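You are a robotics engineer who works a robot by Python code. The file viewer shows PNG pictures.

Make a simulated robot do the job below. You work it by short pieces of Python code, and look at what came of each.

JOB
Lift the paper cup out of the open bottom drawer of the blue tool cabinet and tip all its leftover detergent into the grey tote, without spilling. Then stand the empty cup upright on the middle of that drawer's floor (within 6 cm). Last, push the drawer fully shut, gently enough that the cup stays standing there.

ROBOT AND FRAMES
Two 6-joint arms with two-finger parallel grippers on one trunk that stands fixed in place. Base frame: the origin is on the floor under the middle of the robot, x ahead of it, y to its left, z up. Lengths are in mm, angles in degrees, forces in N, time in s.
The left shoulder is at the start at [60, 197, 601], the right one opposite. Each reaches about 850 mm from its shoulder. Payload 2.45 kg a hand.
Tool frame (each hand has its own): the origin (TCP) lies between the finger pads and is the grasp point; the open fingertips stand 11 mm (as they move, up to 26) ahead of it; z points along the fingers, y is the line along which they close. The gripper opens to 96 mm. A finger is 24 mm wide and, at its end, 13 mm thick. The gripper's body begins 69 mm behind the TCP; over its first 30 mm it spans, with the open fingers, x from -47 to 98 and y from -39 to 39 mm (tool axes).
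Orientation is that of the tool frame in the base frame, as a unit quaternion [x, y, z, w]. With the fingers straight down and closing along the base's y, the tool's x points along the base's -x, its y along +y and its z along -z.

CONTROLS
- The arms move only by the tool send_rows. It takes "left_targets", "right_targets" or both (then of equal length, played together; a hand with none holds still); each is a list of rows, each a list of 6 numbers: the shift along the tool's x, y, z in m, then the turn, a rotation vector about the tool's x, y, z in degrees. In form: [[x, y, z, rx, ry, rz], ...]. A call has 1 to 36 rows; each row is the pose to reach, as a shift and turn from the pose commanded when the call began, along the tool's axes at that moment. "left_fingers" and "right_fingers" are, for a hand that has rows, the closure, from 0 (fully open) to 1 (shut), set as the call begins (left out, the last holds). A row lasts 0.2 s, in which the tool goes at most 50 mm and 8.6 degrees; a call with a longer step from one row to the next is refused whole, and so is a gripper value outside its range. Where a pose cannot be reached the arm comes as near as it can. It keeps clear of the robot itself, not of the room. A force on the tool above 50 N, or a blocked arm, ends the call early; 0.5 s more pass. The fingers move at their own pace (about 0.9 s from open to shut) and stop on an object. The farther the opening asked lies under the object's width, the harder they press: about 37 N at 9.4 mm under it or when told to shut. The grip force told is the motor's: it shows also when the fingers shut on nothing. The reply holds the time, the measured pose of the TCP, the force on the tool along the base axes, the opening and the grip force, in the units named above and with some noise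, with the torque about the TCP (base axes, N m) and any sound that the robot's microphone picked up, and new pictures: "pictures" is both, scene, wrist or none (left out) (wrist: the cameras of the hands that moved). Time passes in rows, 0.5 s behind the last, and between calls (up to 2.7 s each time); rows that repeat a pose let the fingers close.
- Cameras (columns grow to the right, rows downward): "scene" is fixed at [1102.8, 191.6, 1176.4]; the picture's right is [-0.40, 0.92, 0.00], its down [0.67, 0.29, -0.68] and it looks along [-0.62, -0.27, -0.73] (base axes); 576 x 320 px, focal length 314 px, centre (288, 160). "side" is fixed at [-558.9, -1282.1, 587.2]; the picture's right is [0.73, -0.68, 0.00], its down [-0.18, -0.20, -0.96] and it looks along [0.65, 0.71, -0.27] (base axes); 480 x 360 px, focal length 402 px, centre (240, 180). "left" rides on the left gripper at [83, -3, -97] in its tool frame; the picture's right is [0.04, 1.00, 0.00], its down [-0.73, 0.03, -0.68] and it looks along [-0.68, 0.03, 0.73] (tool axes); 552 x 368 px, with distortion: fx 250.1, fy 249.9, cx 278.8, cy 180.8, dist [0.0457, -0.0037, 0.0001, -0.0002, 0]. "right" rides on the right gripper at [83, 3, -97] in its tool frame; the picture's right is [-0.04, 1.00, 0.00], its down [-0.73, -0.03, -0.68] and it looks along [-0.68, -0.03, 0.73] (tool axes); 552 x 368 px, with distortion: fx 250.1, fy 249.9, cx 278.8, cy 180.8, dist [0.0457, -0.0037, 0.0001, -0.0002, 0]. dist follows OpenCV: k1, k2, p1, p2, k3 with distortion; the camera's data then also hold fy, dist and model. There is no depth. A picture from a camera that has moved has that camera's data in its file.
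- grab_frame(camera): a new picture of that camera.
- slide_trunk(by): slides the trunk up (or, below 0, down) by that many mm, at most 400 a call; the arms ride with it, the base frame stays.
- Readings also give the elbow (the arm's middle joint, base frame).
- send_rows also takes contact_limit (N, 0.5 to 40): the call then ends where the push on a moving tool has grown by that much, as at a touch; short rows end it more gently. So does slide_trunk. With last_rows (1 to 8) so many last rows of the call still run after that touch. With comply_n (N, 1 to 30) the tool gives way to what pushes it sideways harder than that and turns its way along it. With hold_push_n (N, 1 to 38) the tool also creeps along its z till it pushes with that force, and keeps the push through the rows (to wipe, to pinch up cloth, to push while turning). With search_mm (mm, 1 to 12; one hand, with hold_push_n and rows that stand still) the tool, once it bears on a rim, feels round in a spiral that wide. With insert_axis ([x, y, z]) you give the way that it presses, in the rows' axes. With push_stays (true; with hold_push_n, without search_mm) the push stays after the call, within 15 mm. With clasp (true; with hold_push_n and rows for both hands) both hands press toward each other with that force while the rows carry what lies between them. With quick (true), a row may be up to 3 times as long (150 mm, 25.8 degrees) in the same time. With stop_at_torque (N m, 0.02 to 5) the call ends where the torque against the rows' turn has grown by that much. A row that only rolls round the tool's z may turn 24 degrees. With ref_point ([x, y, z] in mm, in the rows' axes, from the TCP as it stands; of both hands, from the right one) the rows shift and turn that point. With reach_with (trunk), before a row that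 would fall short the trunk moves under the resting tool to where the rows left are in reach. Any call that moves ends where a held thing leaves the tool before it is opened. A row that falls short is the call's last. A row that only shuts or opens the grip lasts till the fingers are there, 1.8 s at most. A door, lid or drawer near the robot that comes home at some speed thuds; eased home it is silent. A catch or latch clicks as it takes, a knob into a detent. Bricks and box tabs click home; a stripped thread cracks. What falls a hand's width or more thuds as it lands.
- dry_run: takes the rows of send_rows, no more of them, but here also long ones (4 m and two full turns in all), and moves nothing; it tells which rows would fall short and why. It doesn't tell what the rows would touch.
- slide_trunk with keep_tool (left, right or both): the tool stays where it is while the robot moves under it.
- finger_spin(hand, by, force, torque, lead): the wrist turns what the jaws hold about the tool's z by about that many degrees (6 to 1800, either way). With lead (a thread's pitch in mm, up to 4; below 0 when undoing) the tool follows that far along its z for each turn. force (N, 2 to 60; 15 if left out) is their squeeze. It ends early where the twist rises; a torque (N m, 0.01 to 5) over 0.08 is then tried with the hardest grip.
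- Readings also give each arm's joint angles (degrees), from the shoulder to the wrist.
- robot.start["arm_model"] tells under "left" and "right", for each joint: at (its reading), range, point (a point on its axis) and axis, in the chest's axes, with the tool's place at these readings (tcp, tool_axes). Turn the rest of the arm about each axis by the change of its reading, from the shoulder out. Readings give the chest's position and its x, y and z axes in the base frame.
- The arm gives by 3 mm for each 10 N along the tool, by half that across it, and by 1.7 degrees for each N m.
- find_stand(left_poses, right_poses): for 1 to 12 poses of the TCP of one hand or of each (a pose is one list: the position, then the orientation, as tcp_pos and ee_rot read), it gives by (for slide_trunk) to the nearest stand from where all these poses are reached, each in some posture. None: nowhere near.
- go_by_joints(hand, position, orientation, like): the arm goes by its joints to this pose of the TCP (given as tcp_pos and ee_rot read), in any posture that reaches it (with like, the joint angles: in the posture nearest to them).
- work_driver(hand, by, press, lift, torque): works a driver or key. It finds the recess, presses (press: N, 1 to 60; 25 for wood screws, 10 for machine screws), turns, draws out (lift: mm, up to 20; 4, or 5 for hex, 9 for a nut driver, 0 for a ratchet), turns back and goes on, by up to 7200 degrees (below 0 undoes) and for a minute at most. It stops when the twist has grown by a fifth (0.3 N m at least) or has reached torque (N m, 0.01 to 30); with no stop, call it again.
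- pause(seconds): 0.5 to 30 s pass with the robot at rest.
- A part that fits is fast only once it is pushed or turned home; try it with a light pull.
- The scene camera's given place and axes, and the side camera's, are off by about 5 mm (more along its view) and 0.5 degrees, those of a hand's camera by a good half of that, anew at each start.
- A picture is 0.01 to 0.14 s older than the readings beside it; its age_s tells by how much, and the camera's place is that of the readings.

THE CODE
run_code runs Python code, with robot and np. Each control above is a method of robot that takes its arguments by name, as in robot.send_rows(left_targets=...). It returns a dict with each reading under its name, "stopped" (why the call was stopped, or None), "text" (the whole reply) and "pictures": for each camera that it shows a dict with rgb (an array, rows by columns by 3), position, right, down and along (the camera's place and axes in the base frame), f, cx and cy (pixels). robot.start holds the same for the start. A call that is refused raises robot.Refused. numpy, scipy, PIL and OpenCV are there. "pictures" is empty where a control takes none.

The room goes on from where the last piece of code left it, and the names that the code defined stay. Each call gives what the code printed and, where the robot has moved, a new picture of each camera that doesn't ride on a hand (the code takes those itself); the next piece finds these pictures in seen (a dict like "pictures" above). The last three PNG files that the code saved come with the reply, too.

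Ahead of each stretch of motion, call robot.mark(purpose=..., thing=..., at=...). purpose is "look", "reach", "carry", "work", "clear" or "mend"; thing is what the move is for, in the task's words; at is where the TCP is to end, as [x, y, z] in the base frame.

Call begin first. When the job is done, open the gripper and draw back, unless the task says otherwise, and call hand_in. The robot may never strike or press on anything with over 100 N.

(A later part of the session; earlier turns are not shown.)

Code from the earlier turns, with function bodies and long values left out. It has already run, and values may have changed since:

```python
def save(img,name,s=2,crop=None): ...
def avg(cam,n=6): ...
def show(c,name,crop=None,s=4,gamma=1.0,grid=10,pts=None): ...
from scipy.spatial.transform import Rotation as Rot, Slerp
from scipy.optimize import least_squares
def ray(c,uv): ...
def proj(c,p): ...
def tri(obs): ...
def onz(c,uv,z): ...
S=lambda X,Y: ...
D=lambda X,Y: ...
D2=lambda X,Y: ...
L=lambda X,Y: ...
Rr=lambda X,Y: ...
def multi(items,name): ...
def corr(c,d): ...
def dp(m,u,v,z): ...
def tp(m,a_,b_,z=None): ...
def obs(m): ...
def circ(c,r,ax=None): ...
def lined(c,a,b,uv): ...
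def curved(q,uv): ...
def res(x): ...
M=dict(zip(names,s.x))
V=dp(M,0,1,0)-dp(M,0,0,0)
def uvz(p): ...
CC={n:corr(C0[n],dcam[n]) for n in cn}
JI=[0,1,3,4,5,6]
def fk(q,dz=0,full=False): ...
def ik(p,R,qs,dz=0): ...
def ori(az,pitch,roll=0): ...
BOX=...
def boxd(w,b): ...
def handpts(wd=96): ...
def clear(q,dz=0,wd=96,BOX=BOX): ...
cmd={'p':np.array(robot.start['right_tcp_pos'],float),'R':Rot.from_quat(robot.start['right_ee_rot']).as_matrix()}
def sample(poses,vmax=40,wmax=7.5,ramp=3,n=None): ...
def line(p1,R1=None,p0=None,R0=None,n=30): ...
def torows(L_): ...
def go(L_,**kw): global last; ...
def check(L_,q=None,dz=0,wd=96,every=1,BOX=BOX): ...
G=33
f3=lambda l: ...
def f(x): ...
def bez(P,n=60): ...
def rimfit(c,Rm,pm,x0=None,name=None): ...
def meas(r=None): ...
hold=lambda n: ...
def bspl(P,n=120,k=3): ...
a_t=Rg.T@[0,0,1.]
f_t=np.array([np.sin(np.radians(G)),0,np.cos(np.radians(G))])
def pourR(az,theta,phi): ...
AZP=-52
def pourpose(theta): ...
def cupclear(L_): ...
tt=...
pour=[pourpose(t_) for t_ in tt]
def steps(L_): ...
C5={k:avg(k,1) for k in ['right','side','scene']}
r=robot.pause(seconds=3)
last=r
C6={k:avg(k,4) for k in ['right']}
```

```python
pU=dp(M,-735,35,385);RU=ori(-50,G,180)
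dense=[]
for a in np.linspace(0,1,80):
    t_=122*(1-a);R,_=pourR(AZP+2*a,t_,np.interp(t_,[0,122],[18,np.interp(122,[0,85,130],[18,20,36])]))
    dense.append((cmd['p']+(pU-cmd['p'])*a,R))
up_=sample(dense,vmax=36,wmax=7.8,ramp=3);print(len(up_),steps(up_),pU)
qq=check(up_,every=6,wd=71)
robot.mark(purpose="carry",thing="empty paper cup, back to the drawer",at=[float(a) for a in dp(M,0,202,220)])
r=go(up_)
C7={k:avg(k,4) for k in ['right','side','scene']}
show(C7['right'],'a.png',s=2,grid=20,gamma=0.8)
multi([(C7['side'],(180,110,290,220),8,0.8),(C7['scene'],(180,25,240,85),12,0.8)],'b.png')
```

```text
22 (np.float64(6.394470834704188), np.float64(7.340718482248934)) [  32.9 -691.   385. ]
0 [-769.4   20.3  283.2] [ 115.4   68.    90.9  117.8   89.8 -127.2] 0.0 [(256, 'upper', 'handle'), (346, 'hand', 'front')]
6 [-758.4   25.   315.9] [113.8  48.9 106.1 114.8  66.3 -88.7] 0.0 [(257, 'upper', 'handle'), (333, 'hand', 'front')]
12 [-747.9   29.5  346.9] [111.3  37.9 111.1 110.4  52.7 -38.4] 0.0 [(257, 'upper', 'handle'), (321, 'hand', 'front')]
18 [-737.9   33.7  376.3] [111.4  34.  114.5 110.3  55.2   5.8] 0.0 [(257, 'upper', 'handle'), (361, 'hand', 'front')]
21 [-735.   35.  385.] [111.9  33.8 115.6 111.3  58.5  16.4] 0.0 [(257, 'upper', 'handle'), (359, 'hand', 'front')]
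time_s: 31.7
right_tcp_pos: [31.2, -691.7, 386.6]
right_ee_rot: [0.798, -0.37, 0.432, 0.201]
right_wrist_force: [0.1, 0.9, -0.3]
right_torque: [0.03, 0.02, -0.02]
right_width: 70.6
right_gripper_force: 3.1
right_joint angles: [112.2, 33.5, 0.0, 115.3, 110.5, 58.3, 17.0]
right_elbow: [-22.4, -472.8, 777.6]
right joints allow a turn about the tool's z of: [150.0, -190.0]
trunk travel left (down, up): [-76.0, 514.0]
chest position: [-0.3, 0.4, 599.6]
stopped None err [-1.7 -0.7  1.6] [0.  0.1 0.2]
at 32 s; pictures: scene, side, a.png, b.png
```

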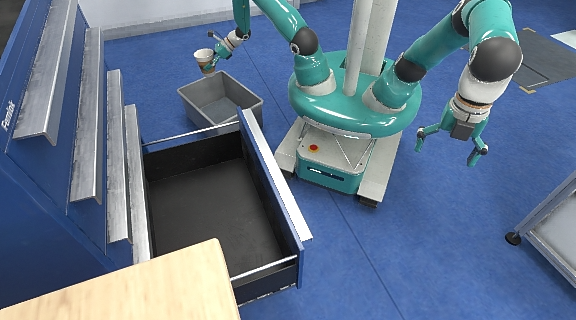

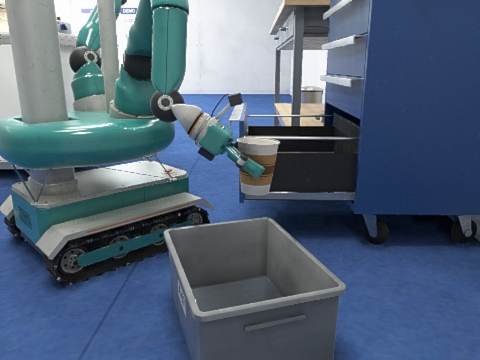

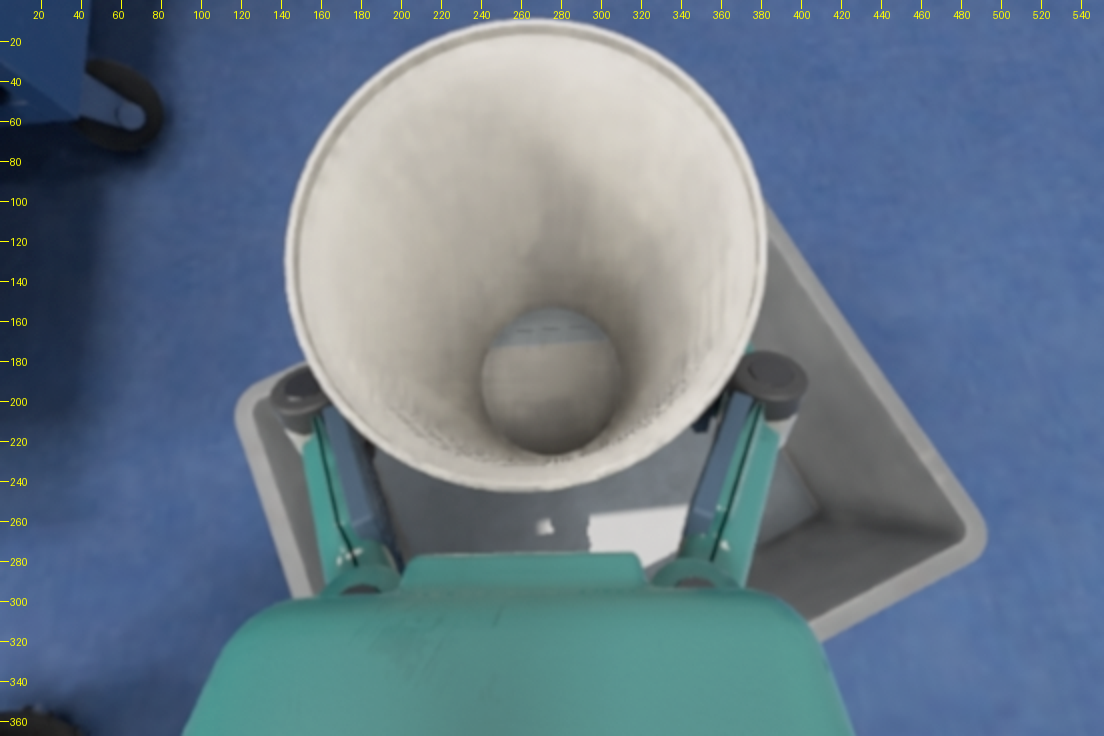

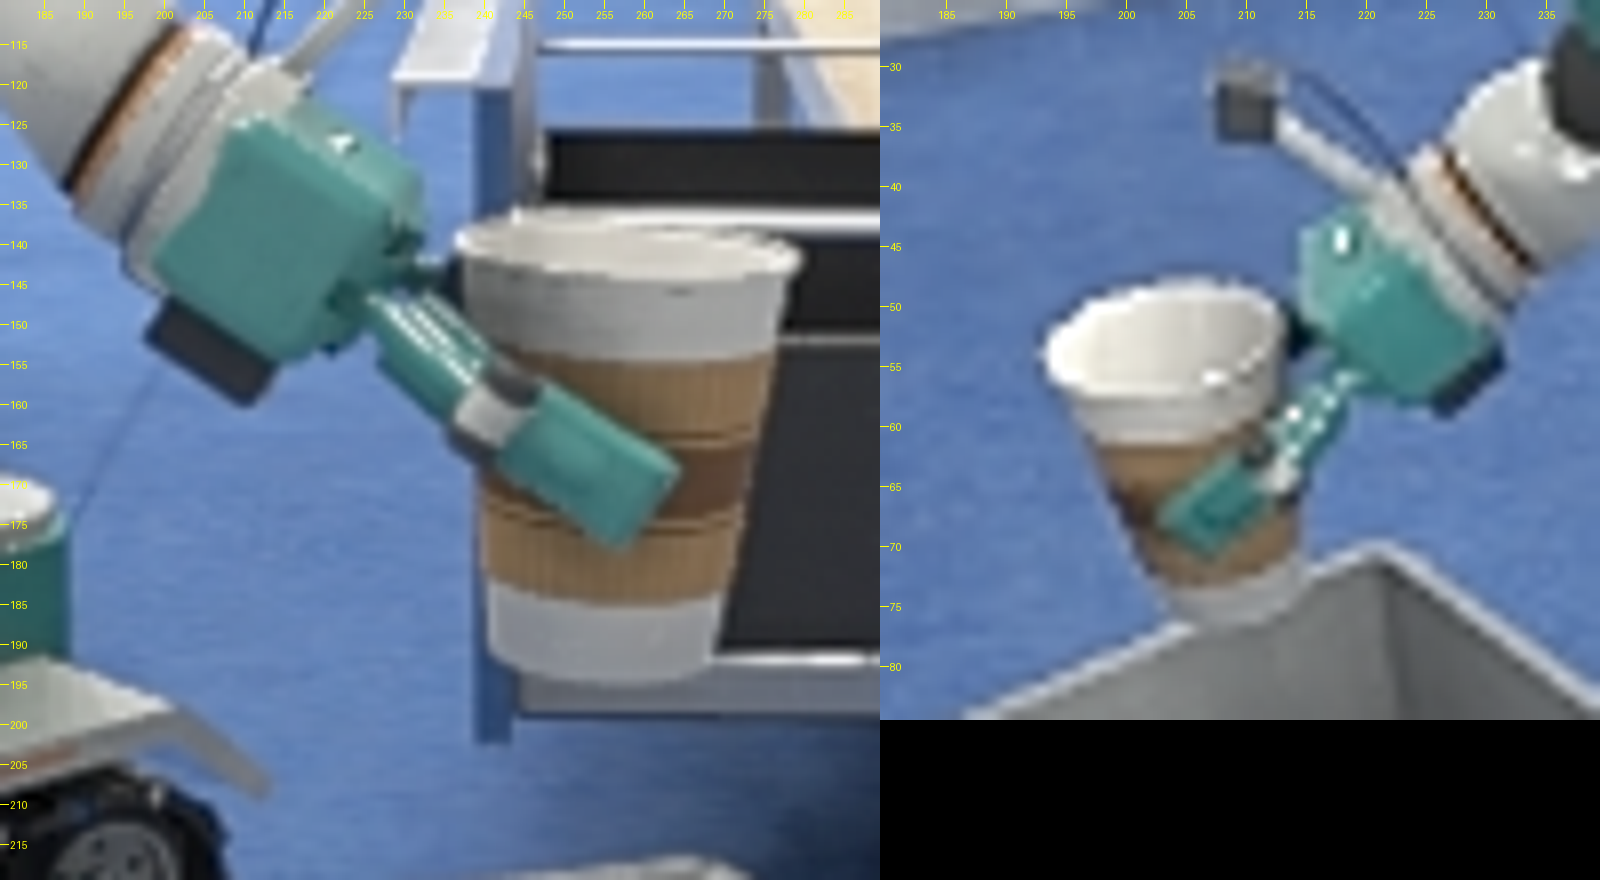

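```python
Rm,pm=meas()
def onplane(c,uv,p,n):
    o,d=ray(c,uv);return o+d*((p-o)@n)/(d@n)
A_=[Rm.T@(onplane(CC['side'],uv,pm,Rm[:,1])-pm) for uv in[(258.1,140.8),(254.4,191.4)]]
for a in A_:print('fwd',a@f_t,'up',a@a_t)
ax=A_[0]-A_[1];lean=np.degrees(np.arctan2(ax@f_t,ax@a_t));print('lean',lean,'height',np.linalg.norm(ax))
GP=G-3.3;AZM=24
RP=ori(AZM,GP,180)
bot_t=1.0*f_t-61*a_t
pP=dp(M,0,203,162)-RP@bot_t;print(pP,uvz(pP))
w0=uvz(cmd['p']);wP=uvz(pP)
ctrl=[[*w0,-50,G],[-600,120,465,-40,G],[-370,172,497,-18,G-1],[-150,185,495,5,GP+1],[wP[0]-10,wP[1],440,20,GP],[wP[0],wP[1],320,AZM,GP],[wP[0],wP[1],wP[2]+10,AZM,GP]]
dense=[(dp(M,*c[:3]),ori(c[3],c[4],180)) for c in bspl(ctrl)]
back=sample(dense,vmax=38,wmax=7,ramp=5);print(len(back),steps(back),min(cupclear(back)))
qq=check(back+[(pP,RP)],every=4,wd=71)
print(robot.dry_run(right_targets=torows(back))['text'])
```

```text
fwd 7.575661222660186 up 47.151635015549765
fwd 0.7311407961080338 up -64.25821469947782
lean 3.515576644009029 height 111.61989998828399
[ 667.7 -292.6  222.8] [ -4.2 201.4 222.8]
31 (np.float64(36.45107103472312), np.float64(3.7436864380156707)) 61
0 [-733.3   36.1  386. ] [111.7  33.6 115.8 111.3  58.5  16.4] 0.0 [(257, 'upper', 'handle'), (358, 'hand', 'front')]
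4 [-654.6   80.2  426.6] [102.   23.9 124.9 114.7  55.1  14.6] 0.0 [(257, 'upper', 'handle'), (285, 'hand', 'front')]
8 [-526.2  131.   469.2] [ 83.9  14.1 132.9 120.8  48.2  12. ] 0.0 [(186, 'hand', 'front'), (211, 'wrist', 'front')]
12 [-387.4  161.7  488.9] [ 62.9  12.1 135.  129.5  41.3   6.5] 0.0 [(107, 'hand', 'nearwall'), (137, 'wrist', 'front')]
16 [-245.8  178.9  493.5] [ 43.1  17.6 129.8 136.1  35.4   2.2] 0.0 [(103, 'hand', 'front'), (114, 'wrist', 'front')]
20 [-106.1  190.9  472. ] [ 28.9  30.9 115.8 132.3  31.    5.1] 0.0 [(97, 'hand', 'handles'), (117, 'wrist', 'front')]
24 [-14.7 200.6 370.2] [ 25.9  53.4  95.3 120.2  32.9  10.4] 0.0 [(82, 'wrist', 'front'), (87, 'fore', 'front')]
28 [ -4.3 201.4 246.3] [ 29.8  73.2  78.3 115.4  36.3   9.5] 0.0 [(51, 'fore', 'nearwall'), (59, 'wrist', 'nearwall')]
31 [ -4.2 201.4 222.8] [ 30.6  77.   74.3 114.3  36.6  10. ] 0.0 [(40, 'hand', 'floor'), (43, 'fore', 'nearwall')]
every row is in reach
at 32 s; pictures: scene, side
```

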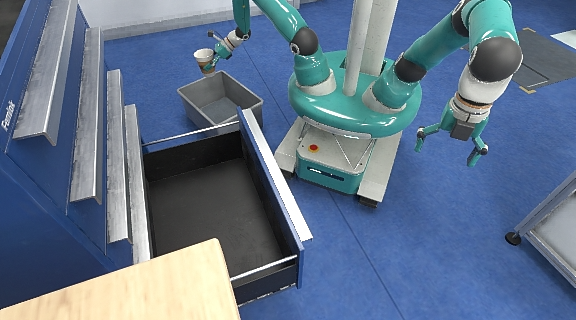

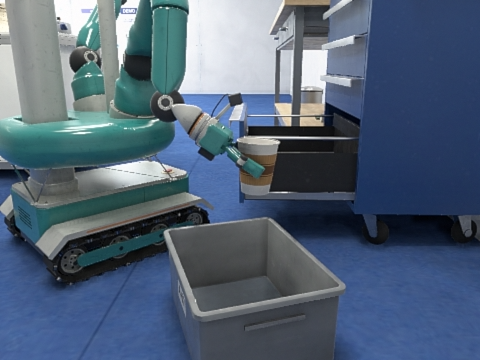

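```python
robot.mark(purpose="carry",thing="empty paper cup, to the middle of the drawer's floor",at=[float(a) for a in pP])
r=go(back)
C8={k:avg(k,4) for k in ['right','side','scene']}
show(C8['right'],'a.png',s=2,grid=20,gamma=0.8)
multi([(C8['scene'],(165,160,235,235),12,0.7,proj(CC['scene'],circ(dp(M,0,203,160),30)[::30])),(C8['side'],(220,70,370,190),6,0.7)],'b.png')
```

```text
time_s: 38.3
right_tcp_pos: [666.7, -292.0, 234.4]
right_ee_rot: [0.846, 0.179, 0.491, -0.104]
right_wrist_force: [0.5, 0.8, -1.1]
right_torque: [-0.02, -0.02, -0.02]
right_width: 70.6
right_gripper_force: 3.1
right_joint angles: [30.2, 74.7, 0.0, 77.0, 115.3, 36.6, 9.2]
right_elbow: [348.8, -372.9, 595.5]
right joints allow a turn about the tool's z of: [160.0, -180.0]
trunk travel left (down, up): [-76.0, 514.0]
chest position: [0.0, 0.5, 599.6]
stopped None err [-1.   0.6  1.6] [-0.   0.  -0.1]
at 38 s; pictures: scene, side, a.png, b.png
```

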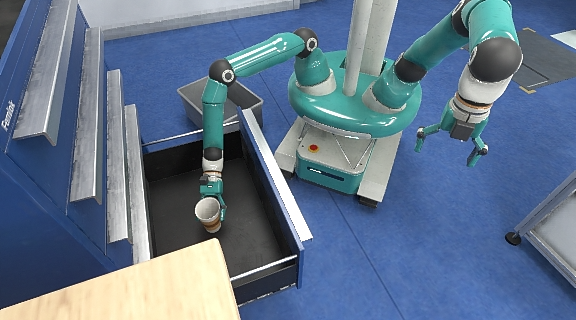

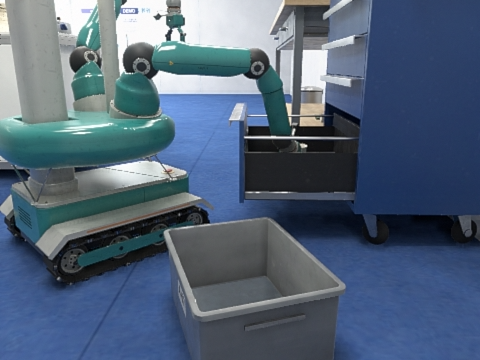

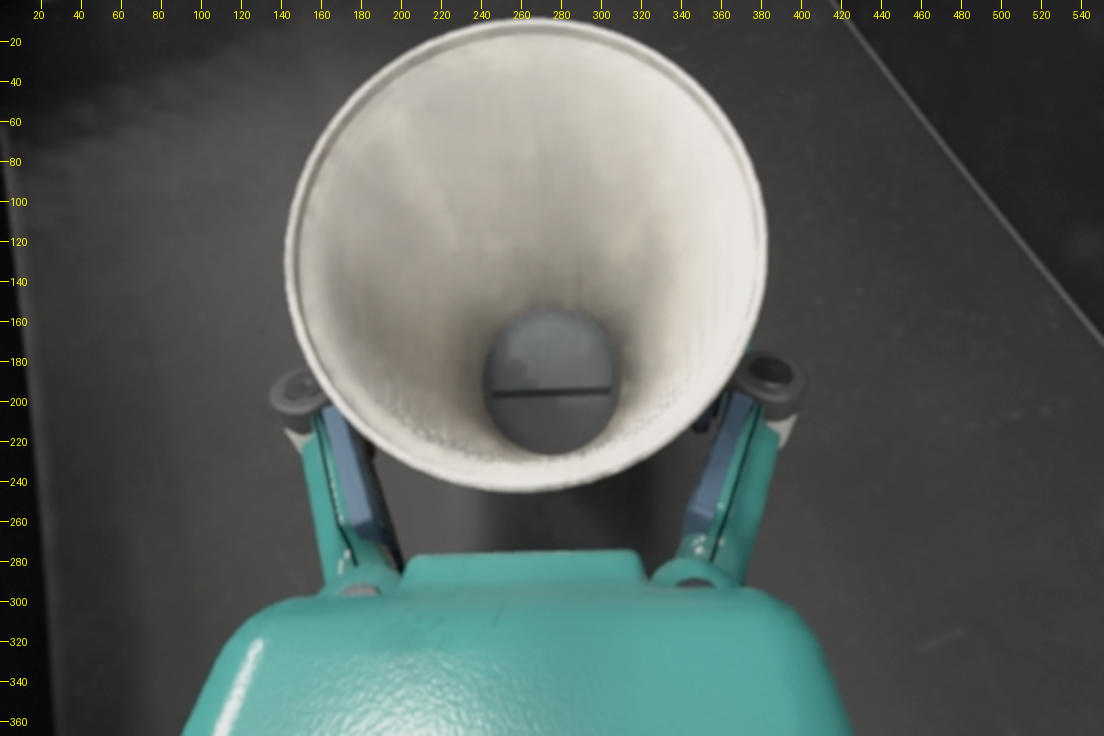

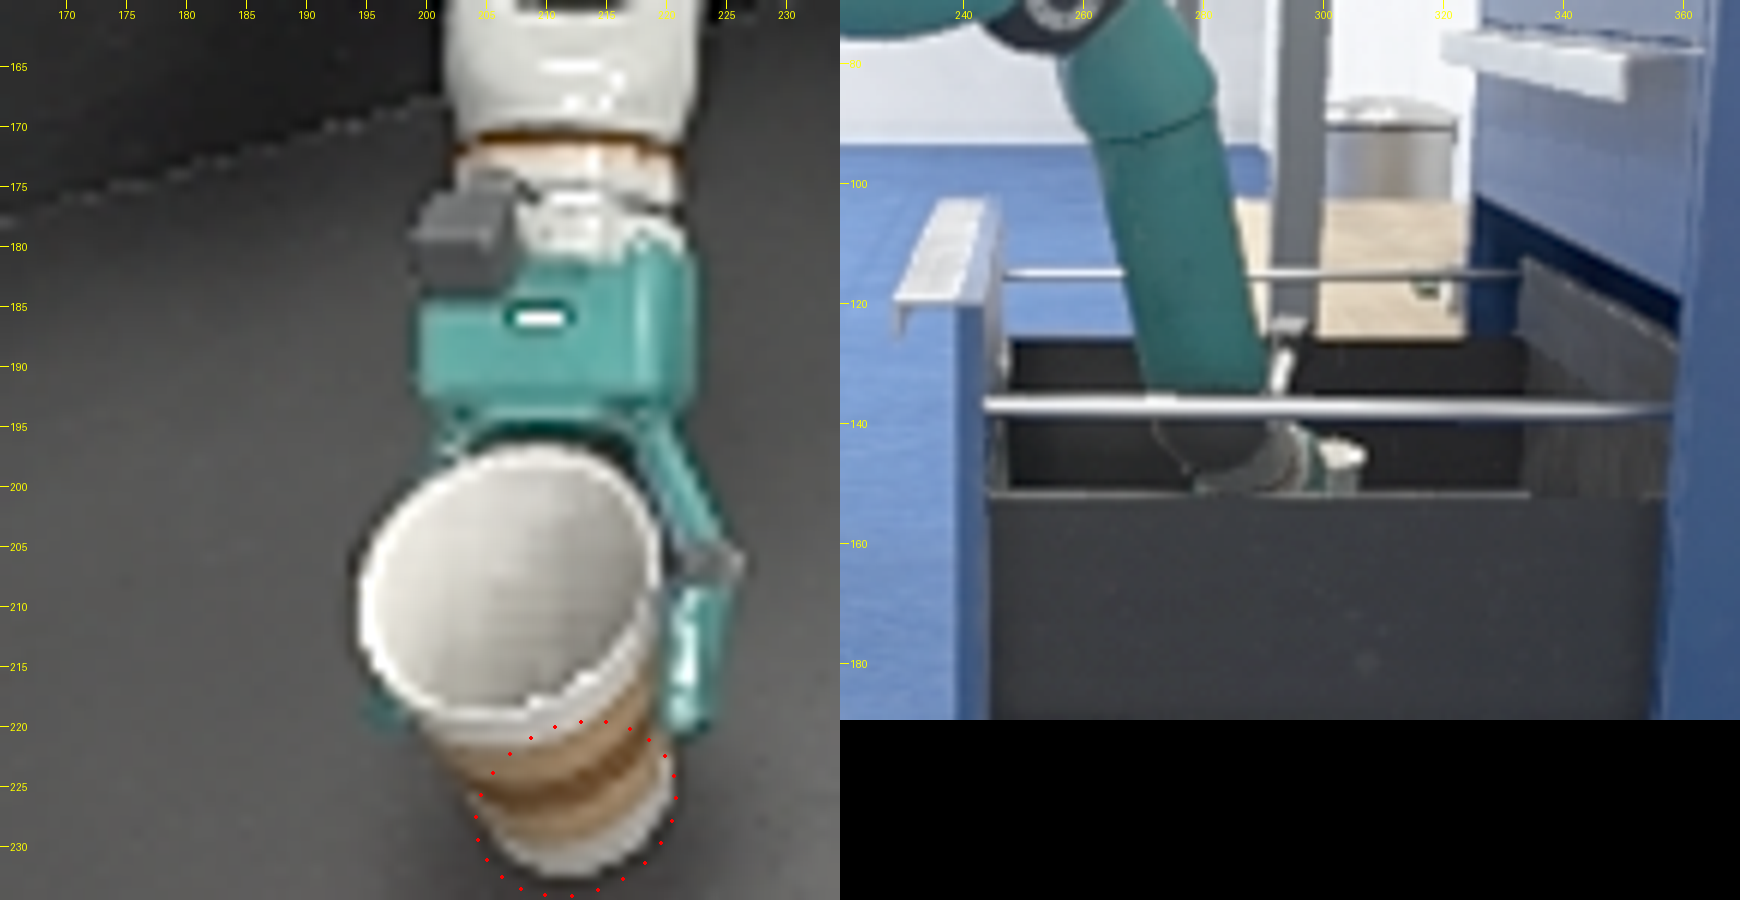

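```python
dzs=[3,6,8.5,10.5,12,13.2,14.2]
r=go([(cmd['p']-[0,0,d],cmd['R']) for d in dzs],contact_limit=2.0)
C9={k:avg(k,4) for k in ['right','scene']}
multi([(C9['scene'],(165,180,235,245),12,0.7,proj(CC['scene'],circ(dp(M,0,203,160),30)[::30])),(C9['right'],(100,0,430,300),2,0.8)],'b.png')
rimfit(C8['right'],RP,np.array([666.7,-292.0,234.4]));rimfit(C9['right'],*meas())
```

```text
time_s: 40.0
right_tcp_pos: [667.1, -292.9, 221.7]
right_ee_rot: [0.846, 0.178, 0.491, -0.104]
right_wrist_force: [-0.9, 0.3, -0.5]
right_torque: [0.02, 0.02, -0.04]
right_width: 70.6
right_gripper_force: 3.4
right_joint angles: [30.6, 76.5, 0.0, 75.1, 114.7, 36.6, 9.5]
right_elbow: [347.2, -373.6, 585.9]
right joints allow a turn about the tool's z of: [160.0, -180.0]
trunk travel left (down, up): [-76.0, 514.0]
chest position: [0.0, 0.5, 599.6]
stopped in row 6 (right hand): the force on the tool changed by as much as was asked; the commanded pose now lies on the row's line, as far along as the tool got
stopped stopped in row 6 (right hand): the force on the tool changed by as much as was asked; the commanded pose now lies on the row's line, as far along as the tool got err [0. 0. 0.] [0. 0. 0.]
rim rel TCP (grasp axes) [ 5.1  4.4 39.3] tilt [ 1.6 -8.1] n 60 med 0.09
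rim rel TCP (grasp axes) [ 5.   4.8 41.3] tilt [ 1.5 -7.2] n 60 med 0.11
at 40 s; pictures: scene, side, b.png
```

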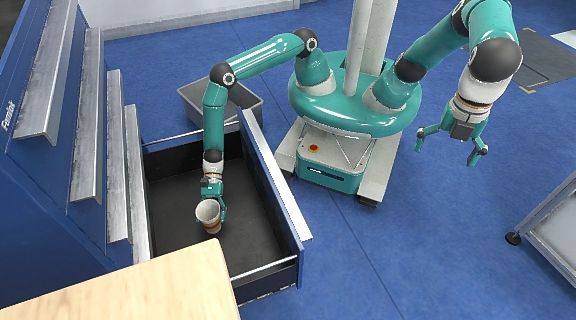

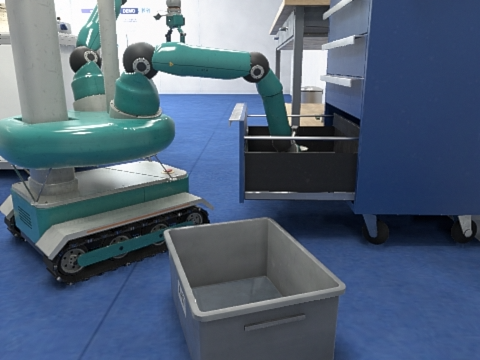

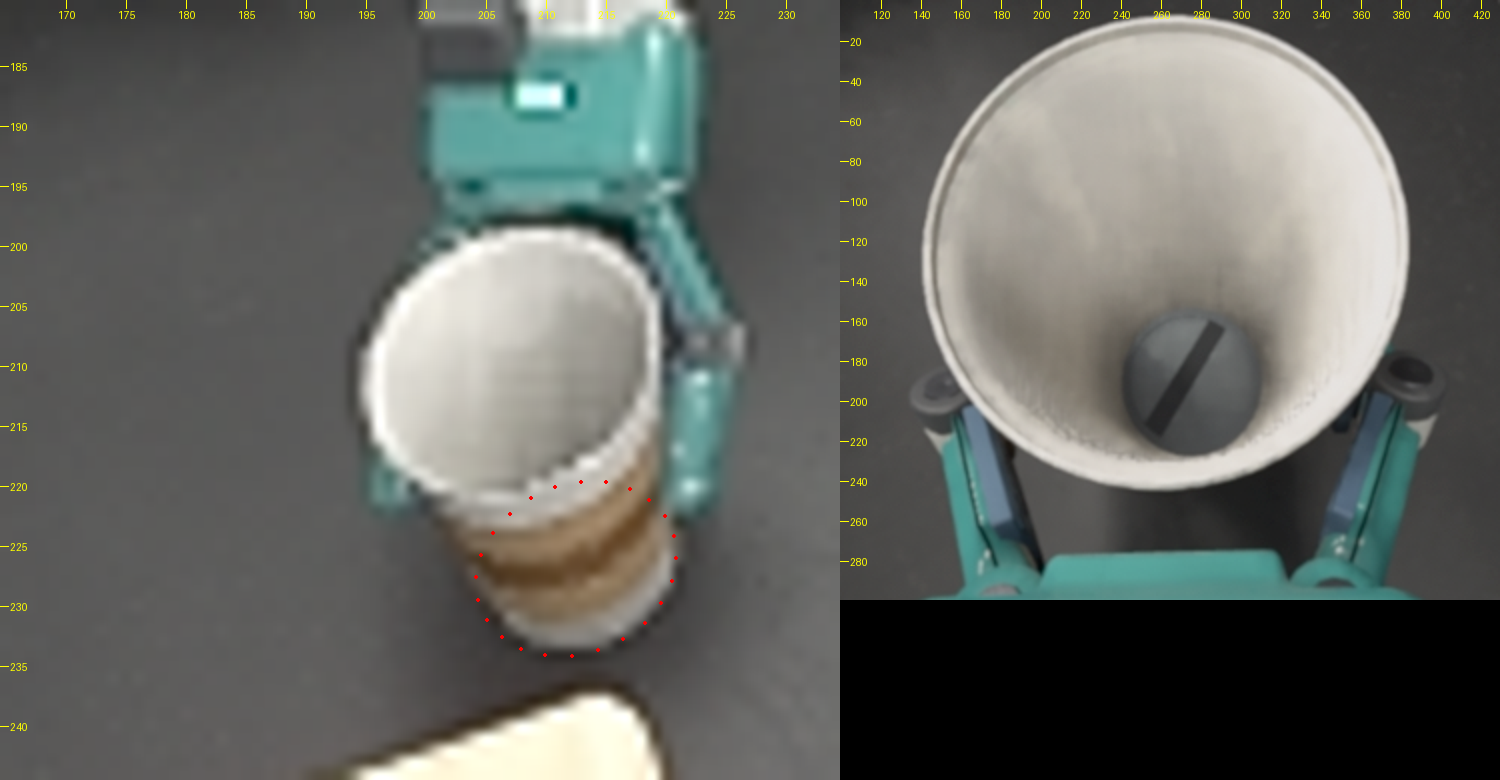

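```python
qn=np.array(last['right_joint angles'])
def shiftbox(d):
    B={}
    for k,(lo,hi) in BOX.items():
        s_=np.array([0,d,0]) if k in('front','handle','nearwall','farwall','back','floor') else 0
        if k not in('handle','front'):B[k]=(np.array(lo)+s_,np.array(hi)+s_)
    return B
tipc=np.array([(x,y,26) for x in(-12,12) for y in(-13,13)],float)
def pushpose(R,v,u=0,z=409):
    X=tipc@R.T;d=X@V;c=X[d>d.max()-1].mean(0)
    return dp(M,u,v,z)-c
for az in[-45,-25,-5]:
  for pt in[48,55,62]:
    for ro in [0,90]:
        R=ori(az,pt,ro);q=np.array([0,20,0,110,-40,50,10.]);o=[]
        for v in[-70,130,327]:
            q,e=ik(pushpose(R,v),R,q);o.append(str(q[JI].round())+(' E%.0f'%e if e>.5 else ''))
        print(az,pt,ro,*o,clear(q,0,0,shiftbox(375))[0])
```

```text
-45 48 0 [-34.  51. 121. -84.  58. 153.] [ -9.  49. 103. -95.  50. 129.] [  6.  63.  57. -74.  42.  84.] (37, 'hand', 'cab')
-45 48 90 [-35.  51. 121.  96. -58.  63.] [ -9.  49. 103.  85. -50.  40.] [  6.  63.  57. 106. -42.  -5.] (37, 'hand', 'cab')
-45 55 0 [-32.  47. 120. -79.  52. 145.] [ -8.  48.  99. -83.  46. 117.] [  7.  66.  47. -57.  47.  67.] (29, 'hand', 'handles')
-45 55 90 [-32.  47. 120. 101. -52.  55.] [ -8.  48.  99.  97. -46.  27.] [  7.  66.  47. 123. -47. -23.] (32, 'hand', 'handles')
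-45 62 0 [-29.  44. 118. -72.  47. 135.] [ -6.  47.  95. -70.  44. 103.] [  7.  72.  30. -42.  57.  51.] (18, 'hand', 'handles')
-45 62 90 [-29.  44. 118. 108. -47.  46.] [ -6.  47.  95. 110. -44.  13.] [  7.  71.  31. 137. -57. -39.] (21, 'hand', 'handles')
-25 48 0 [ -32.   46.  131. -105.   52.  154.] [  -5.   44.  111. -115.   39.  129.] [ 10.  57.  67. -76.  25.  71.] (30, 'hand', 'handles')
-25 48 90 [-32.  47. 131.  74. -52.  64.] [ -5.  44. 112.  65. -39.  39.] [ 10.  57.  68. 104. -25. -18.] (32, 'hand', 'handles')
-25 55 0 [-30.  43. 128. -98.  45. 143.] [ -4.  43. 106. -97.  33. 111.] [ 10.  60.  58. -51.  32.  46.] (20, 'hand', 'handles')
-25 55 90 [-30.  43. 129.  82. -45.  53.] [ -4.  43. 107.  83. -33.  21.] [ 10.  59.  58. 129. -32. -43.] (22, 'hand', 'handles')
-25 62 0 [-28.  41. 125. -86.  39. 129.] [ -4.  43. 101. -75.  32.  89.] [ 10.  64.  44. -36.  45.  30.] (12, 'hand', 'handles')
-25 62 90 [-21.  38. 114. -51.  37. 172.] E60 [ -3.  43.  99. -69.  32. 172.] E8 [ 10.  64.  44. -36.  44. 121.] (14, 'hand', 'handles')
-5 48 0 [ -25.   41.  141. -132.   49.  155.] [   3.   39.  117. -141.   26.  132.] [ 16.  54.  70. -37.  11.  15.] (20, 'hand', 'handles')
-5 48 90 [-25.  42. 141.  48. -49.  65.] [  3.  39. 117.  38. -26.  43.] [ 16.  54.  70. 143. -11. -76.] (22, 'hand', 'handles')
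-5 55 0 [ -24.   38.  137. -121.   38.  142.] [   2.   39.  111. -113.   19.  104.] [ 15.  56.  61. -24.  25.   3.] (12, 'hand', 'handles')
-5 55 90 [-24.  38. 137.  58. -39.  53.] [  2.  39. 111.  67. -20.  15.] [ 15.  56.  61. 156. -24. -88.] (12, 'hand', 'handles')
-5 62 0 [ -23.   36.  132. -105.   31.  124.] [  1.  39. 105. -74.  20.  67.] [ 14.  61.  48. -20.  40.  -2.] (0, 'hand', 'handles')
-5 62 90 [-20.  34. 124. -68.  27. 172.] E39 [  2.  39. 105. -75.  20. 157.] [ 14.  61.  48. -20.  40.  88.] (0, 'hand', 'handles')
at 40 s; pictures: none, as the robot has not moved
```

```python
UP=-30
def mkpath(ro,seed):
    RPu=ori(-45,46,ro);pS=pushpose(RPu,-63,u=UP)
    qS,e=ik(pS,RPu,seed)
    p_=cmd['p'];R_=cmd['R'];zt=R_[:,2]
    qa,_=ik(p_,R_,qn);qb,_=ik(p_-55*zt,R_,qa);qc,_=ik(p_-95*zt+[0,0,25],R_,qb)
    qd,_=ik(dp(M,-70,150,450),R_,qc)
    def posik(p,w,q):
        f=lambda x:fk(np.r_[x[0],x[1],0,x[2],w])[0]-p
        x=least_squares(f,q[[0,1,3]]).x;return np.r_[x[0],x[1],0,x[2],w]
    mix=lambda a:qc[4:]*(1-a)+qS[4:]*a
    qd=posik(dp(M,-70,160,450),mix(.2),qd)
    qe=posik(dp(M,-50,30,535),mix(.58),qd)
    qf=posik(dp(M,-35,-115,510),mix(.92),qe)
    qg_=posik(pS-V*35+[0,0,5],mix(1),qf)
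    Q=bspl([qa,qb,qc,qd,qe,qf,qg_,qS],200)
    return [fk(q) for q in Q],Q,RPu,pS
for ro,seed in[(90,[-30,50,0,120,96,-58,63]),(0,[-30,50,0,120,-84,58,150])]:
    dense,Q,RPu,pS=mkpath(ro,seed)
    L_=sample(dense,vmax=34,wmax=7.5,ramp=4);print(ro,len(L_),steps(L_),'net turn',np.degrees(Rot.from_matrix(cmd['R'].T@RPu).magnitude()))
    for q in Q[::14].tolist()+[Q[-1]]:
        q=np.array(q);p,R=fk(q);print(uvz(p),q[JI],clear(q,0,96),clear(q,0,0)[0])
    print(robot.dry_run(right_targets=torows(L_))['text'])
```

```text
90 24 (np.float64(31.86002714032418), np.float64(6.646875380548895)) net turn 69.32232081324453
[ -4.9 201.2 221.7] [ 30.7  77.1  74.3 114.6  36.6   9.7] [(40, 'hand', 'floor'), (43, 'fore', 'nearwall')] (33, 'hand', 'floor')
[-42.1 188.8 249.1] [ 33.6  69.6  86.1 116.   39.5   4.5] [(19, 'fore', 'nearwall'), (21, 'wrist', 'nearwall')] (19, 'fore', 'nearwall')
[-62.  181.2 279.1] [ 34.5  63.1  93.8 116.2  39.9   2.8] [(6, 'wrist', 'nearwall'), (11, 'fore', 'nearwall')] (6, 'wrist', 'nearwall')
[-69.4 177.4 315.4] [ 33.6  56.4  99.3 115.4  37.7   3.9] [(27, 'wrist', 'nearwall'), (32, 'fore', 'nearwall')] (27, 'wrist', 'nearwall')
[-68.4 172.  360. ] [ 30.8  48.6 104.1 114.1  32.8   7.1] [(69, 'wrist', 'front'), (74, 'fore', 'front')] (69, 'wrist', 'front')
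[-61.1 157.5 406.9] [ 26.1  40.2 108.7 112.1  25.2  12.2] [(70, 'hand', 'front'), (82, 'wrist', 'front')] (70, 'hand', 'front')
[-50.8 129.  448.7] [ 19.3  32.3 113.3 109.6  15.3  18.9] [(55, 'hand', 'front'), (93, 'wrist', 'front')] (66, 'hand', 'front')
[-42.   87.7 480.1] [ 10.6  25.7 118.2 106.6   3.5  26.9] [(43, 'hand', 'front'), (108, 'wrist', 'front')] (78, 'hand', 'front')
[-37.1  39.6 498.8] [  0.5  21.4 122.9 103.4  -9.3  35.6] [(51, 'hand', 'handle'), (127, 'wrist', 'front')] (54, 'hand', 'front')
[-35.  -10.4 504.4] [-10.5  20.4 127.4 100.1 -22.2  44.3] [(54, 'hand', 'handle'), (137, 'wrist', 'handle')] (52, 'hand', 'handle')
[-34.2 -55.7 500.2] [-21.4  22.9 131.   97.1 -34.1  52.4] [(71, 'hand', 'handle'), (142, 'wrist', 'handle')] (48, 'hand', 'handle')
[-33.1 -89.7 489.2] [-30.5  28.5 133.2  94.5 -44.4  59.4] [(88, 'hand', 'handle'), (147, 'wrist', 'handle')] (53, 'hand', 'handle')
[ -30.7 -110.1  468.4] [-36.3  36.5 133.3  92.5 -52.3  64.7] [(76, 'hand', 'handle'), (145, 'wrist', 'handle')] (48, 'hand', 'handle')
[ -29.1 -114.7  441.2] [-37.8  44.6 131.4  91.2 -57.3  68.2] [(55, 'hand', 'handle'), (132, 'wrist', 'handle')] (38, 'hand', 'handle')
[-29.6 -97.8 420.5] [-34.7  49.1 128.1  90.7 -59.4  69.6] [(33, 'hand', 'handle'), (107, 'wrist', 'handle')] (21, 'hand', 'handle')
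[-30.  -90.4 418.7] [-33.4  49.3 127.3  90.7 -59.5  69.6] [(32, 'hand', 'handle'), (100, 'wrist', 'handle')] (13, 'hand', 'handle')
every row is in reach
0 33 (np.float64(32.78280756318596), np.float64(7.284342137993155)) net turn 139.46636093618451
[ -4.9 201.2 221.7] [ 30.7  77.1  74.3 114.6  36.6   9.7] [(40, 'hand', 'floor'), (43, 'fore', 'nearwall')] (33, 'hand', 'floor')
[-42.  188.8 249.3] [ 33.6  69.6  86.  115.8  39.7   4.7] [(18, 'fore', 'nearwall'), (21, 'wrist', 'nearwall')] (18, 'fore', 'nearwall')
[-61.2 181.5 280.6] [ 35.   63.6  93.  114.1  41.3   3.9] [(2, 'wrist', 'nearwall'), (7, 'fore', 'nearwall')] (2, 'wrist', 'nearwall')
[-66.8 178.4 319.9] [ 35.2  57.9  96.6 108.4  42.4   7.4] [(14, 'wrist', 'nearwall'), (19, 'fore', 'nearwall')] (14, 'wrist', 'nearwall')
[-62.8 172.  368.7] [34.3 51.9 98.  97.8 43.5 15.2] [(51, 'wrist', 'nearwall'), (56, 'fore', 'nearwall')] (51, 'wrist', 'nearwall')
[-50.5 150.  419.4] [31.5 45.6 98.1 82.4 44.9 27. ] [(73, 'hand', 'front'), (99, 'wrist', 'front')] (96, 'hand', 'front')
[-35.9 106.6 461.8] [26.1 39.6 97.8 62.2 46.6 42.5] [(46, 'hand', 'front'), (108, 'wrist', 'front')] (82, 'hand', 'front')
[-31.2  50.  487.1] [17.8 34.4 98.  38.3 48.6 61. ] [(49, 'hand', 'front'), (120, 'wrist', 'front')] (48, 'hand', 'front')
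[-42.   -1.3 494.9] [  7.   30.5 100.1  12.3  50.8  81.1] [(61, 'hand', 'handle'), (131, 'wrist', 'front')] (44, 'hand', 'front')
[-58.6 -40.1 492.8] [ -5.6  29.  105.4 -13.7  53.1 101.1] [(54, 'hand', 'front'), (139, 'wrist', 'handle')] (43, 'hand', 'handle')
[-66.5 -66.6 489.1] [-18.6  30.  113.3 -37.9  55.1 119.8] [(50, 'hand', 'handle'), (138, 'wrist', 'handle')] (43, 'hand', 'handle')
[-57.5 -86.6 484.3] [-29.6  33.5 121.4 -58.8  56.9 135.9] [(53, 'hand', 'handle'), (142, 'wrist', 'handle')] (47, 'hand', 'handle')
[ -41.4 -104.5  468.3] [-36.3  39.3 127.1 -74.7  58.2 148.2] [(57, 'hand', 'handle'), (141, 'wrist', 'handle')] (45, 'hand', 'handle')
[ -31.5 -112.1  442. ] [-37.8  45.5 129.4 -84.9  59.1 156. ] [(49, 'hand', 'handle'), (131, 'wrist', 'handle')] (37, 'hand', 'handle')
[-29.6 -97.1 421.2] [-34.6  49.  128.1 -89.2  59.5 159.4] [(30, 'hand', 'handle'), (107, 'wrist', 'handle')] (21, 'hand', 'handle')
[-30.  -89.7 419.4] [-33.3  49.1 127.3 -89.3  59.5 159.5] [(24, 'hand', 'handle'), (100, 'wrist', 'handle')] (13, 'hand', 'handle')
every row is in reach
at 40 s; pictures: scene, side
```

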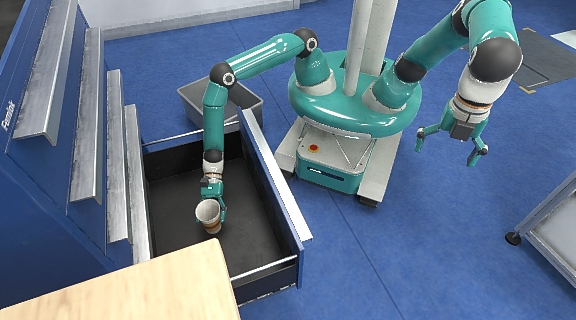

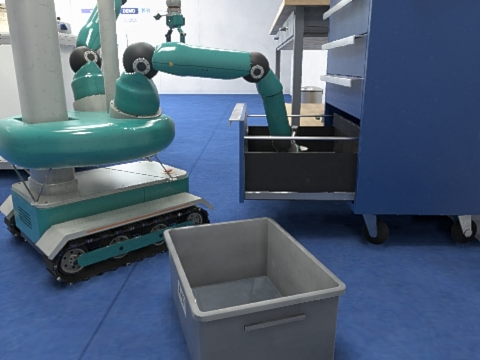

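```python
p_=cmd['p'].copy();R_=cmd['R'].copy();hd=np.array([np.cos(np.radians(AZM)),np.sin(np.radians(AZM)),0])
cupxy=p_+4*hd
ctrl=[[0,0,0],[-20,18,1],[-44,45,4],[-52,85,6],[-54,120,7]]
ret_d=[(p_+c[0]*hd+[0,0,c[1]],ori(AZM,GP+c[2],180)@RP.T@R_) for c in bspl(ctrl,60)]
ret=sample(ret_d,vmax=24,ramp=3);print(len(ret),steps(ret))
FP=np.array([(x,y,z) for x in(-12,0,12) for y in(-48,48) for z in np.linspace(-35,11,8)]+[(x,y,-69) for x in(-30,0,15,30) for y in(-20,0,20)]+[(x,y,-52) for x in(-8,8) for y in(-36,36)],float)
def fc(p,R):
    X=p+FP@R.T;rr=np.linalg.norm((X-cupxy)[:,:2],axis=1);zz=np.linspace(160,271,40);rc=30+(zz-160)/111*15.5
    return np.hypot(rr[:,None]-rc,X[:,2:3]-zz).min().round(1)
print([float(fc(*a)) for a in ret])
qr=check(ret)
RPu=ori(-45,46,90);pS=pushpose(RPu,-63,u=UP);qS,e=ik(pS,RPu,[-30,50,0,120,96,-58,63])
def posik(p,w,q):
    f=lambda x:fk(np.r_[x[0],x[1],0,x[2],w])[0]-p
    x=least_squares(f,q[[0,1,3]]).x;return np.r_[x[0],x[1],0,x[2],w]
def tohandle(qr):
    mix=lambda a:qr[4:]*(1-a)+qS[4:]*a
    qd=posik(dp(M,-55,165,455),mix(.2),qr);qe=posik(dp(M,-45,30,540),mix(.56),qd);qf=posik(dp(M,-35,-112,505),mix(.92),qe);qg_=posik(pS-V*28+[0,0,12],mix(1),qf)
    Q=bspl([qr,qd,qe,qf,qg_,qS],200);return Q,sample([fk(q) for q in Q],vmax=34,wmax=7.5,ramp=4)
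Q,L2=tohandle(qr);print(len(L2))
for q in Q[::18]: print(uvz(fk(q)[0]),q[JI],clear(q,0,96)[0],clear(q,0,0)[0])
print(robot.dry_run(right_targets=torows(ret+L2))['text'])
```

```text
9 (np.float64(21.503461765401788), np.float64(1.5010839728183114))
[7.5, 7.0, 7.0, 9.0, 18.9, 31.6, 47.7, 58.9, 61.5]
0 [ -6.8 200.4 223.6] [ 30.8  76.6  75.2 114.8  36.7   9.4] 0.0 [(42, 'fore', 'nearwall'), (42, 'hand', 'floor')]
1 [-15.5 197.1 232.4] [ 31.2  74.1  78.7 115.6  36.7   7.9] 0.0 [(39, 'fore', 'nearwall'), (49, 'wrist', 'nearwall')]
2 [-28.5 192.1 247.3] [ 31.6  70.2  84.  116.3  36.3   6.4] 0.0 [(36, 'fore', 'nearwall'), (38, 'wrist', 'nearwall')]
3 [-39.9 187.8 265. ] [ 31.7  65.9  88.8 116.7  35.1   5.7] 0.0 [(31, 'wrist', 'nearwall'), (35, 'fore', 'nearwall')]
4 [-47.6 184.8 284.8] [ 31.3  61.7  92.7 116.6  33.5   6.2] 0.0 [(35, 'wrist', 'nearwall'), (40, 'fore', 'nearwall')]
5 [-52.  183.1 305.8] [ 30.7  57.9  95.7 115.9  31.8   7.6] 0.0 [(47, 'wrist', 'nearwall'), (52, 'fore', 'nearwall')]
6 [-54.2 182.3 326.1] [ 29.9  54.4  97.9 114.8  30.2   9.6] 0.0 [(63, 'wrist', 'nearwall'), (68, 'fore', 'nearwall')]
7 [-55.1 181.9 338.9] [ 29.4  52.4  99.1 113.8  29.2  11.2] 0.0 [(72, 'wrist', 'front'), (77, 'fore', 'front')]
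8 [-55.3 181.9 341.7] [ 29.3  51.9  99.3 113.5  29.   11.6] 0.0 [(73, 'wrist', 'front'), (78, 'fore', 'front')]
19
[-55.3 181.9 341.7] [ 29.3  51.9  99.3 113.5  29.   11.6] (73, 'wrist', 'front') (73, 'wrist', 'front')
[-43.3 158.  418.3] [ 20.7  38.8 106.4 109.9  15.   20.8] (71, 'hand', 'front') (77, 'hand', 'front')
[-33.8 112.1 466.8] [ 11.2  29.8 113.1 106.5   1.9  29.4] (55, 'hand', 'front') (73, 'hand', 'front')
[-29.2  59.6 492.5] [  1.3  24.3 119.1 103.4 -10.2  37.3] (45, 'hand', 'front') (62, 'hand', 'front')
[-28.8  10.1 502.7] [ -8.3  22.  124.2 100.6 -21.2  44.6] (51, 'hand', 'handle') (50, 'hand', 'front')
[-30.3 -31.9 503.2] [-17.3  22.5 128.3  98.  -31.   51. ] (58, 'hand', 'handle') (50, 'hand', 'handle')
[-31.9 -64.7 498. ] [-25.2  25.3 131.2  95.8 -39.5  56.6] (73, 'hand', 'handle') (48, 'hand', 'handle')
[-32.1 -88.6 488.2] [-31.3  29.8 132.8  94.  -46.6  61.2] (86, 'hand', 'handle') (51, 'hand', 'handle')
[ -31.  -103.8  473.3] [-35.4  35.5 133.   92.6 -52.2  64.9] (80, 'hand', 'handle') (47, 'hand', 'handle')
[ -29.8 -110.2  454.2] [-37.2  41.4 132.1  91.5 -56.2  67.5] (65, 'hand', 'handle') (39, 'hand', 'handle')
[ -29.4 -106.9  434.5] [-36.6  46.4 130.1  90.9 -58.6  69.1] (48, 'hand', 'handle') (30, 'hand', 'handle')
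[-30.  -91.7 419.2] [-33.6  49.2 127.5  90.7 -59.5  69.6] (32, 'hand', 'handle') (15, 'hand', 'handle')
every row is in reach
at 40 s; pictures: scene, side
```

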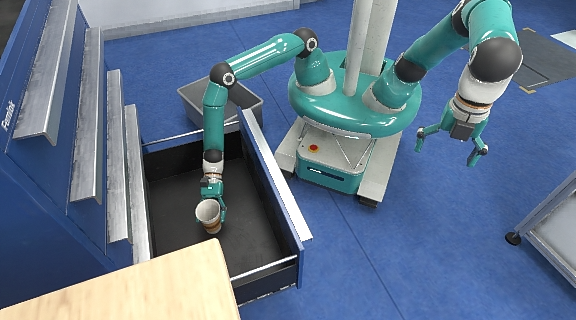

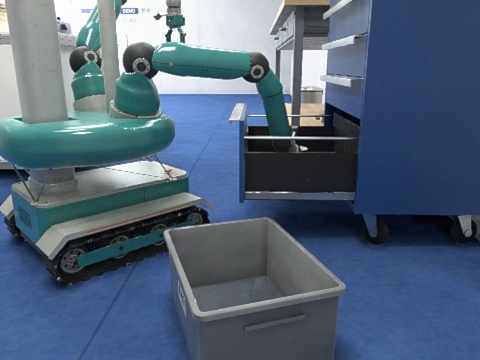

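```python
robot.mark(purpose="clear",thing="paper cup",at=[float(a) for a in ret[-1][0]])
r=go(hold(1),right_fingers=0.0)
assert r['right_width']>93
r=go(ret)
C10={k:avg(k,4) for k in ['right','scene']}
multi([(C10['scene'],(165,180,235,245),11,0.7,np.r_[proj(CC['scene'],circ(dp(M,0,203,160),30)[::30]),proj(CC['scene'],circ(dp(M,0,203,270.5),45.5)[::30])]),(C10['right'],(60,0,480,340),2,0.8)],'b.png')
```

```text
time_s: 40.8
right_tcp_pos: [666.9, -292.3, 223.0]
right_ee_rot: [0.847, 0.18, 0.489, -0.105]
right_wrist_force: [-0.5, 0.9, -0.7]
right_mean force: [-0.01, -0.21, 0.14]
right_torque: [0.01, 0.04, 0.03]
right_width: 96.0
right_gripper_force: 0.1
right_joint angles: [30.5, 76.4, 0.0, 75.3, 115.0, 36.6, 9.3]
right_elbow: [348.4, -374.0, 583.1]
right joints allow a turn about the tool's z of: [160.0, -180.0]
trunk travel left (down, up): [-76.0, 514.0]
chest position: [0.0, 0.5, 599.6]
stopped None err [-0.2  0.6  1.3] [-0.1  0.2  0.3]
time_s: 42.9
right_tcp_pos: [618.1, -314.7, 344.6]
right_ee_rot: [0.873, 0.189, 0.44, -0.094]
right_wrist_force: [0.0, 0.5, 0.0]
right_torque: [0.0, 0.0, -0.02]
right_width: 96.0
right_gripper_force: 0.1
right_joint angles: [29.3, 51.2, 0.0, 99.8, 113.0, 29.2, 11.7]
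right_elbow: [306.9, -389.9, 725.1]
right joints allow a turn about the tool's z of: [160.0, -180.0]
trunk travel left (down, up): [-76.0, 514.0]
chest position: [-0.1, 0.5, 599.6]
stopped None err [0.3 0.2 2.9] [-0.1 -0.2  0.6]
at 43 s; pictures: scene, side, b.png
```

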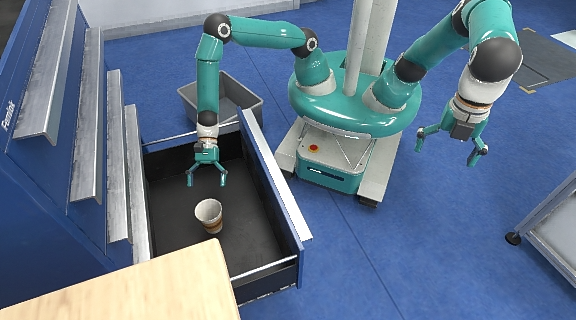

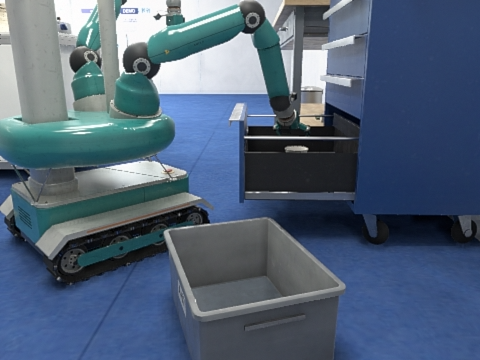

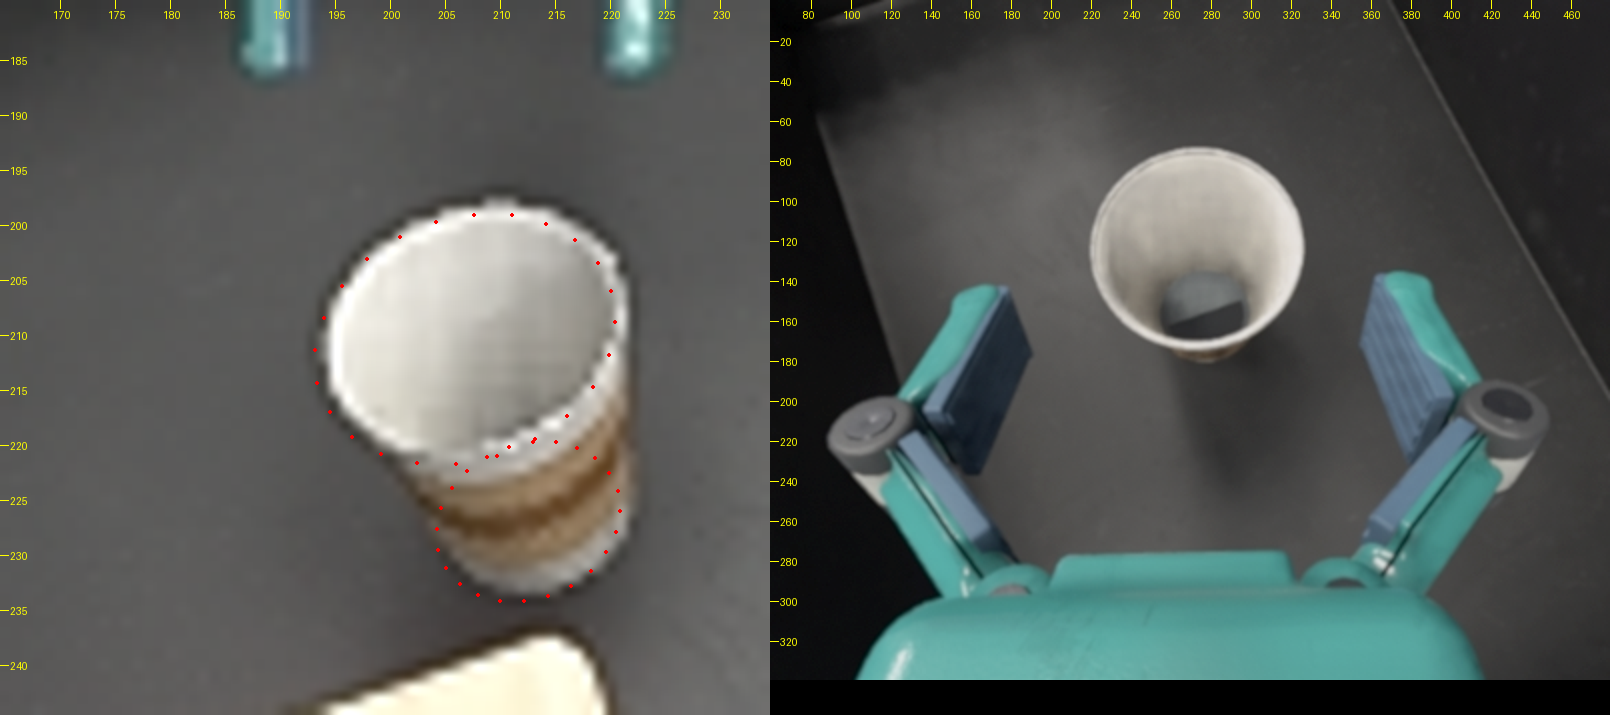

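```python
Rm,pm=meas();cmd['p']=pm-np.array([-0.5,0,1.0]);cmd['R']=Rm
qr,e=ik(cmd['p'],cmd['R'],np.array(last['right_joint angles']))
Q,L2=tohandle(qr);print(len(L2),steps(L2))
d=robot.dry_run(right_targets=torows(L2))['text'];print(d);assert 'every row' in d
robot.mark(purpose="reach",thing="handle of the open bottom drawer",at=[float(a) for a in pS])
r=go(L2,right_fingers=1.0)
C11={k:avg(k,4) for k in ['right','scene','side','left']}
multi([(C11['side'],(190,70,280,150),9,0.8),(C11['scene'],(240,130,330,215),9,0.9)],'a.png')
show(C11['right'],'b.png',s=2,grid=20)
```

```text
19 (np.float64(31.329702433908725), np.float64(6.5939424648856155))
every row is in reach
time_s: 47.1
right_tcp_pos: [443.9, -103.1, 419.7]
right_ee_rot: [0.858, 0.353, 0.139, 0.347]
right_wrist_force: [0.7, 0.1, 0.2]
right_torque: [0.03, -0.01, -0.03]
right_width: 0.0
right_gripper_force: 29.3
right_joint angles: [-33.7, 49.2, 0.0, 126.7, 92.0, -59.7, 68.6]
right_elbow: [291.3, -118.1, 836.9]
right joints allow a turn about the tool's z of: [100.0, -240.0]
trunk travel left (down, up): [-76.0, 514.0]
chest position: [-0.1, 0.5, 599.6]
stopped None err [0.6 1.2 1. ] [-0.2  0.3 -0.4]
at 47 s; pictures: scene, side, a.png, b.png
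```

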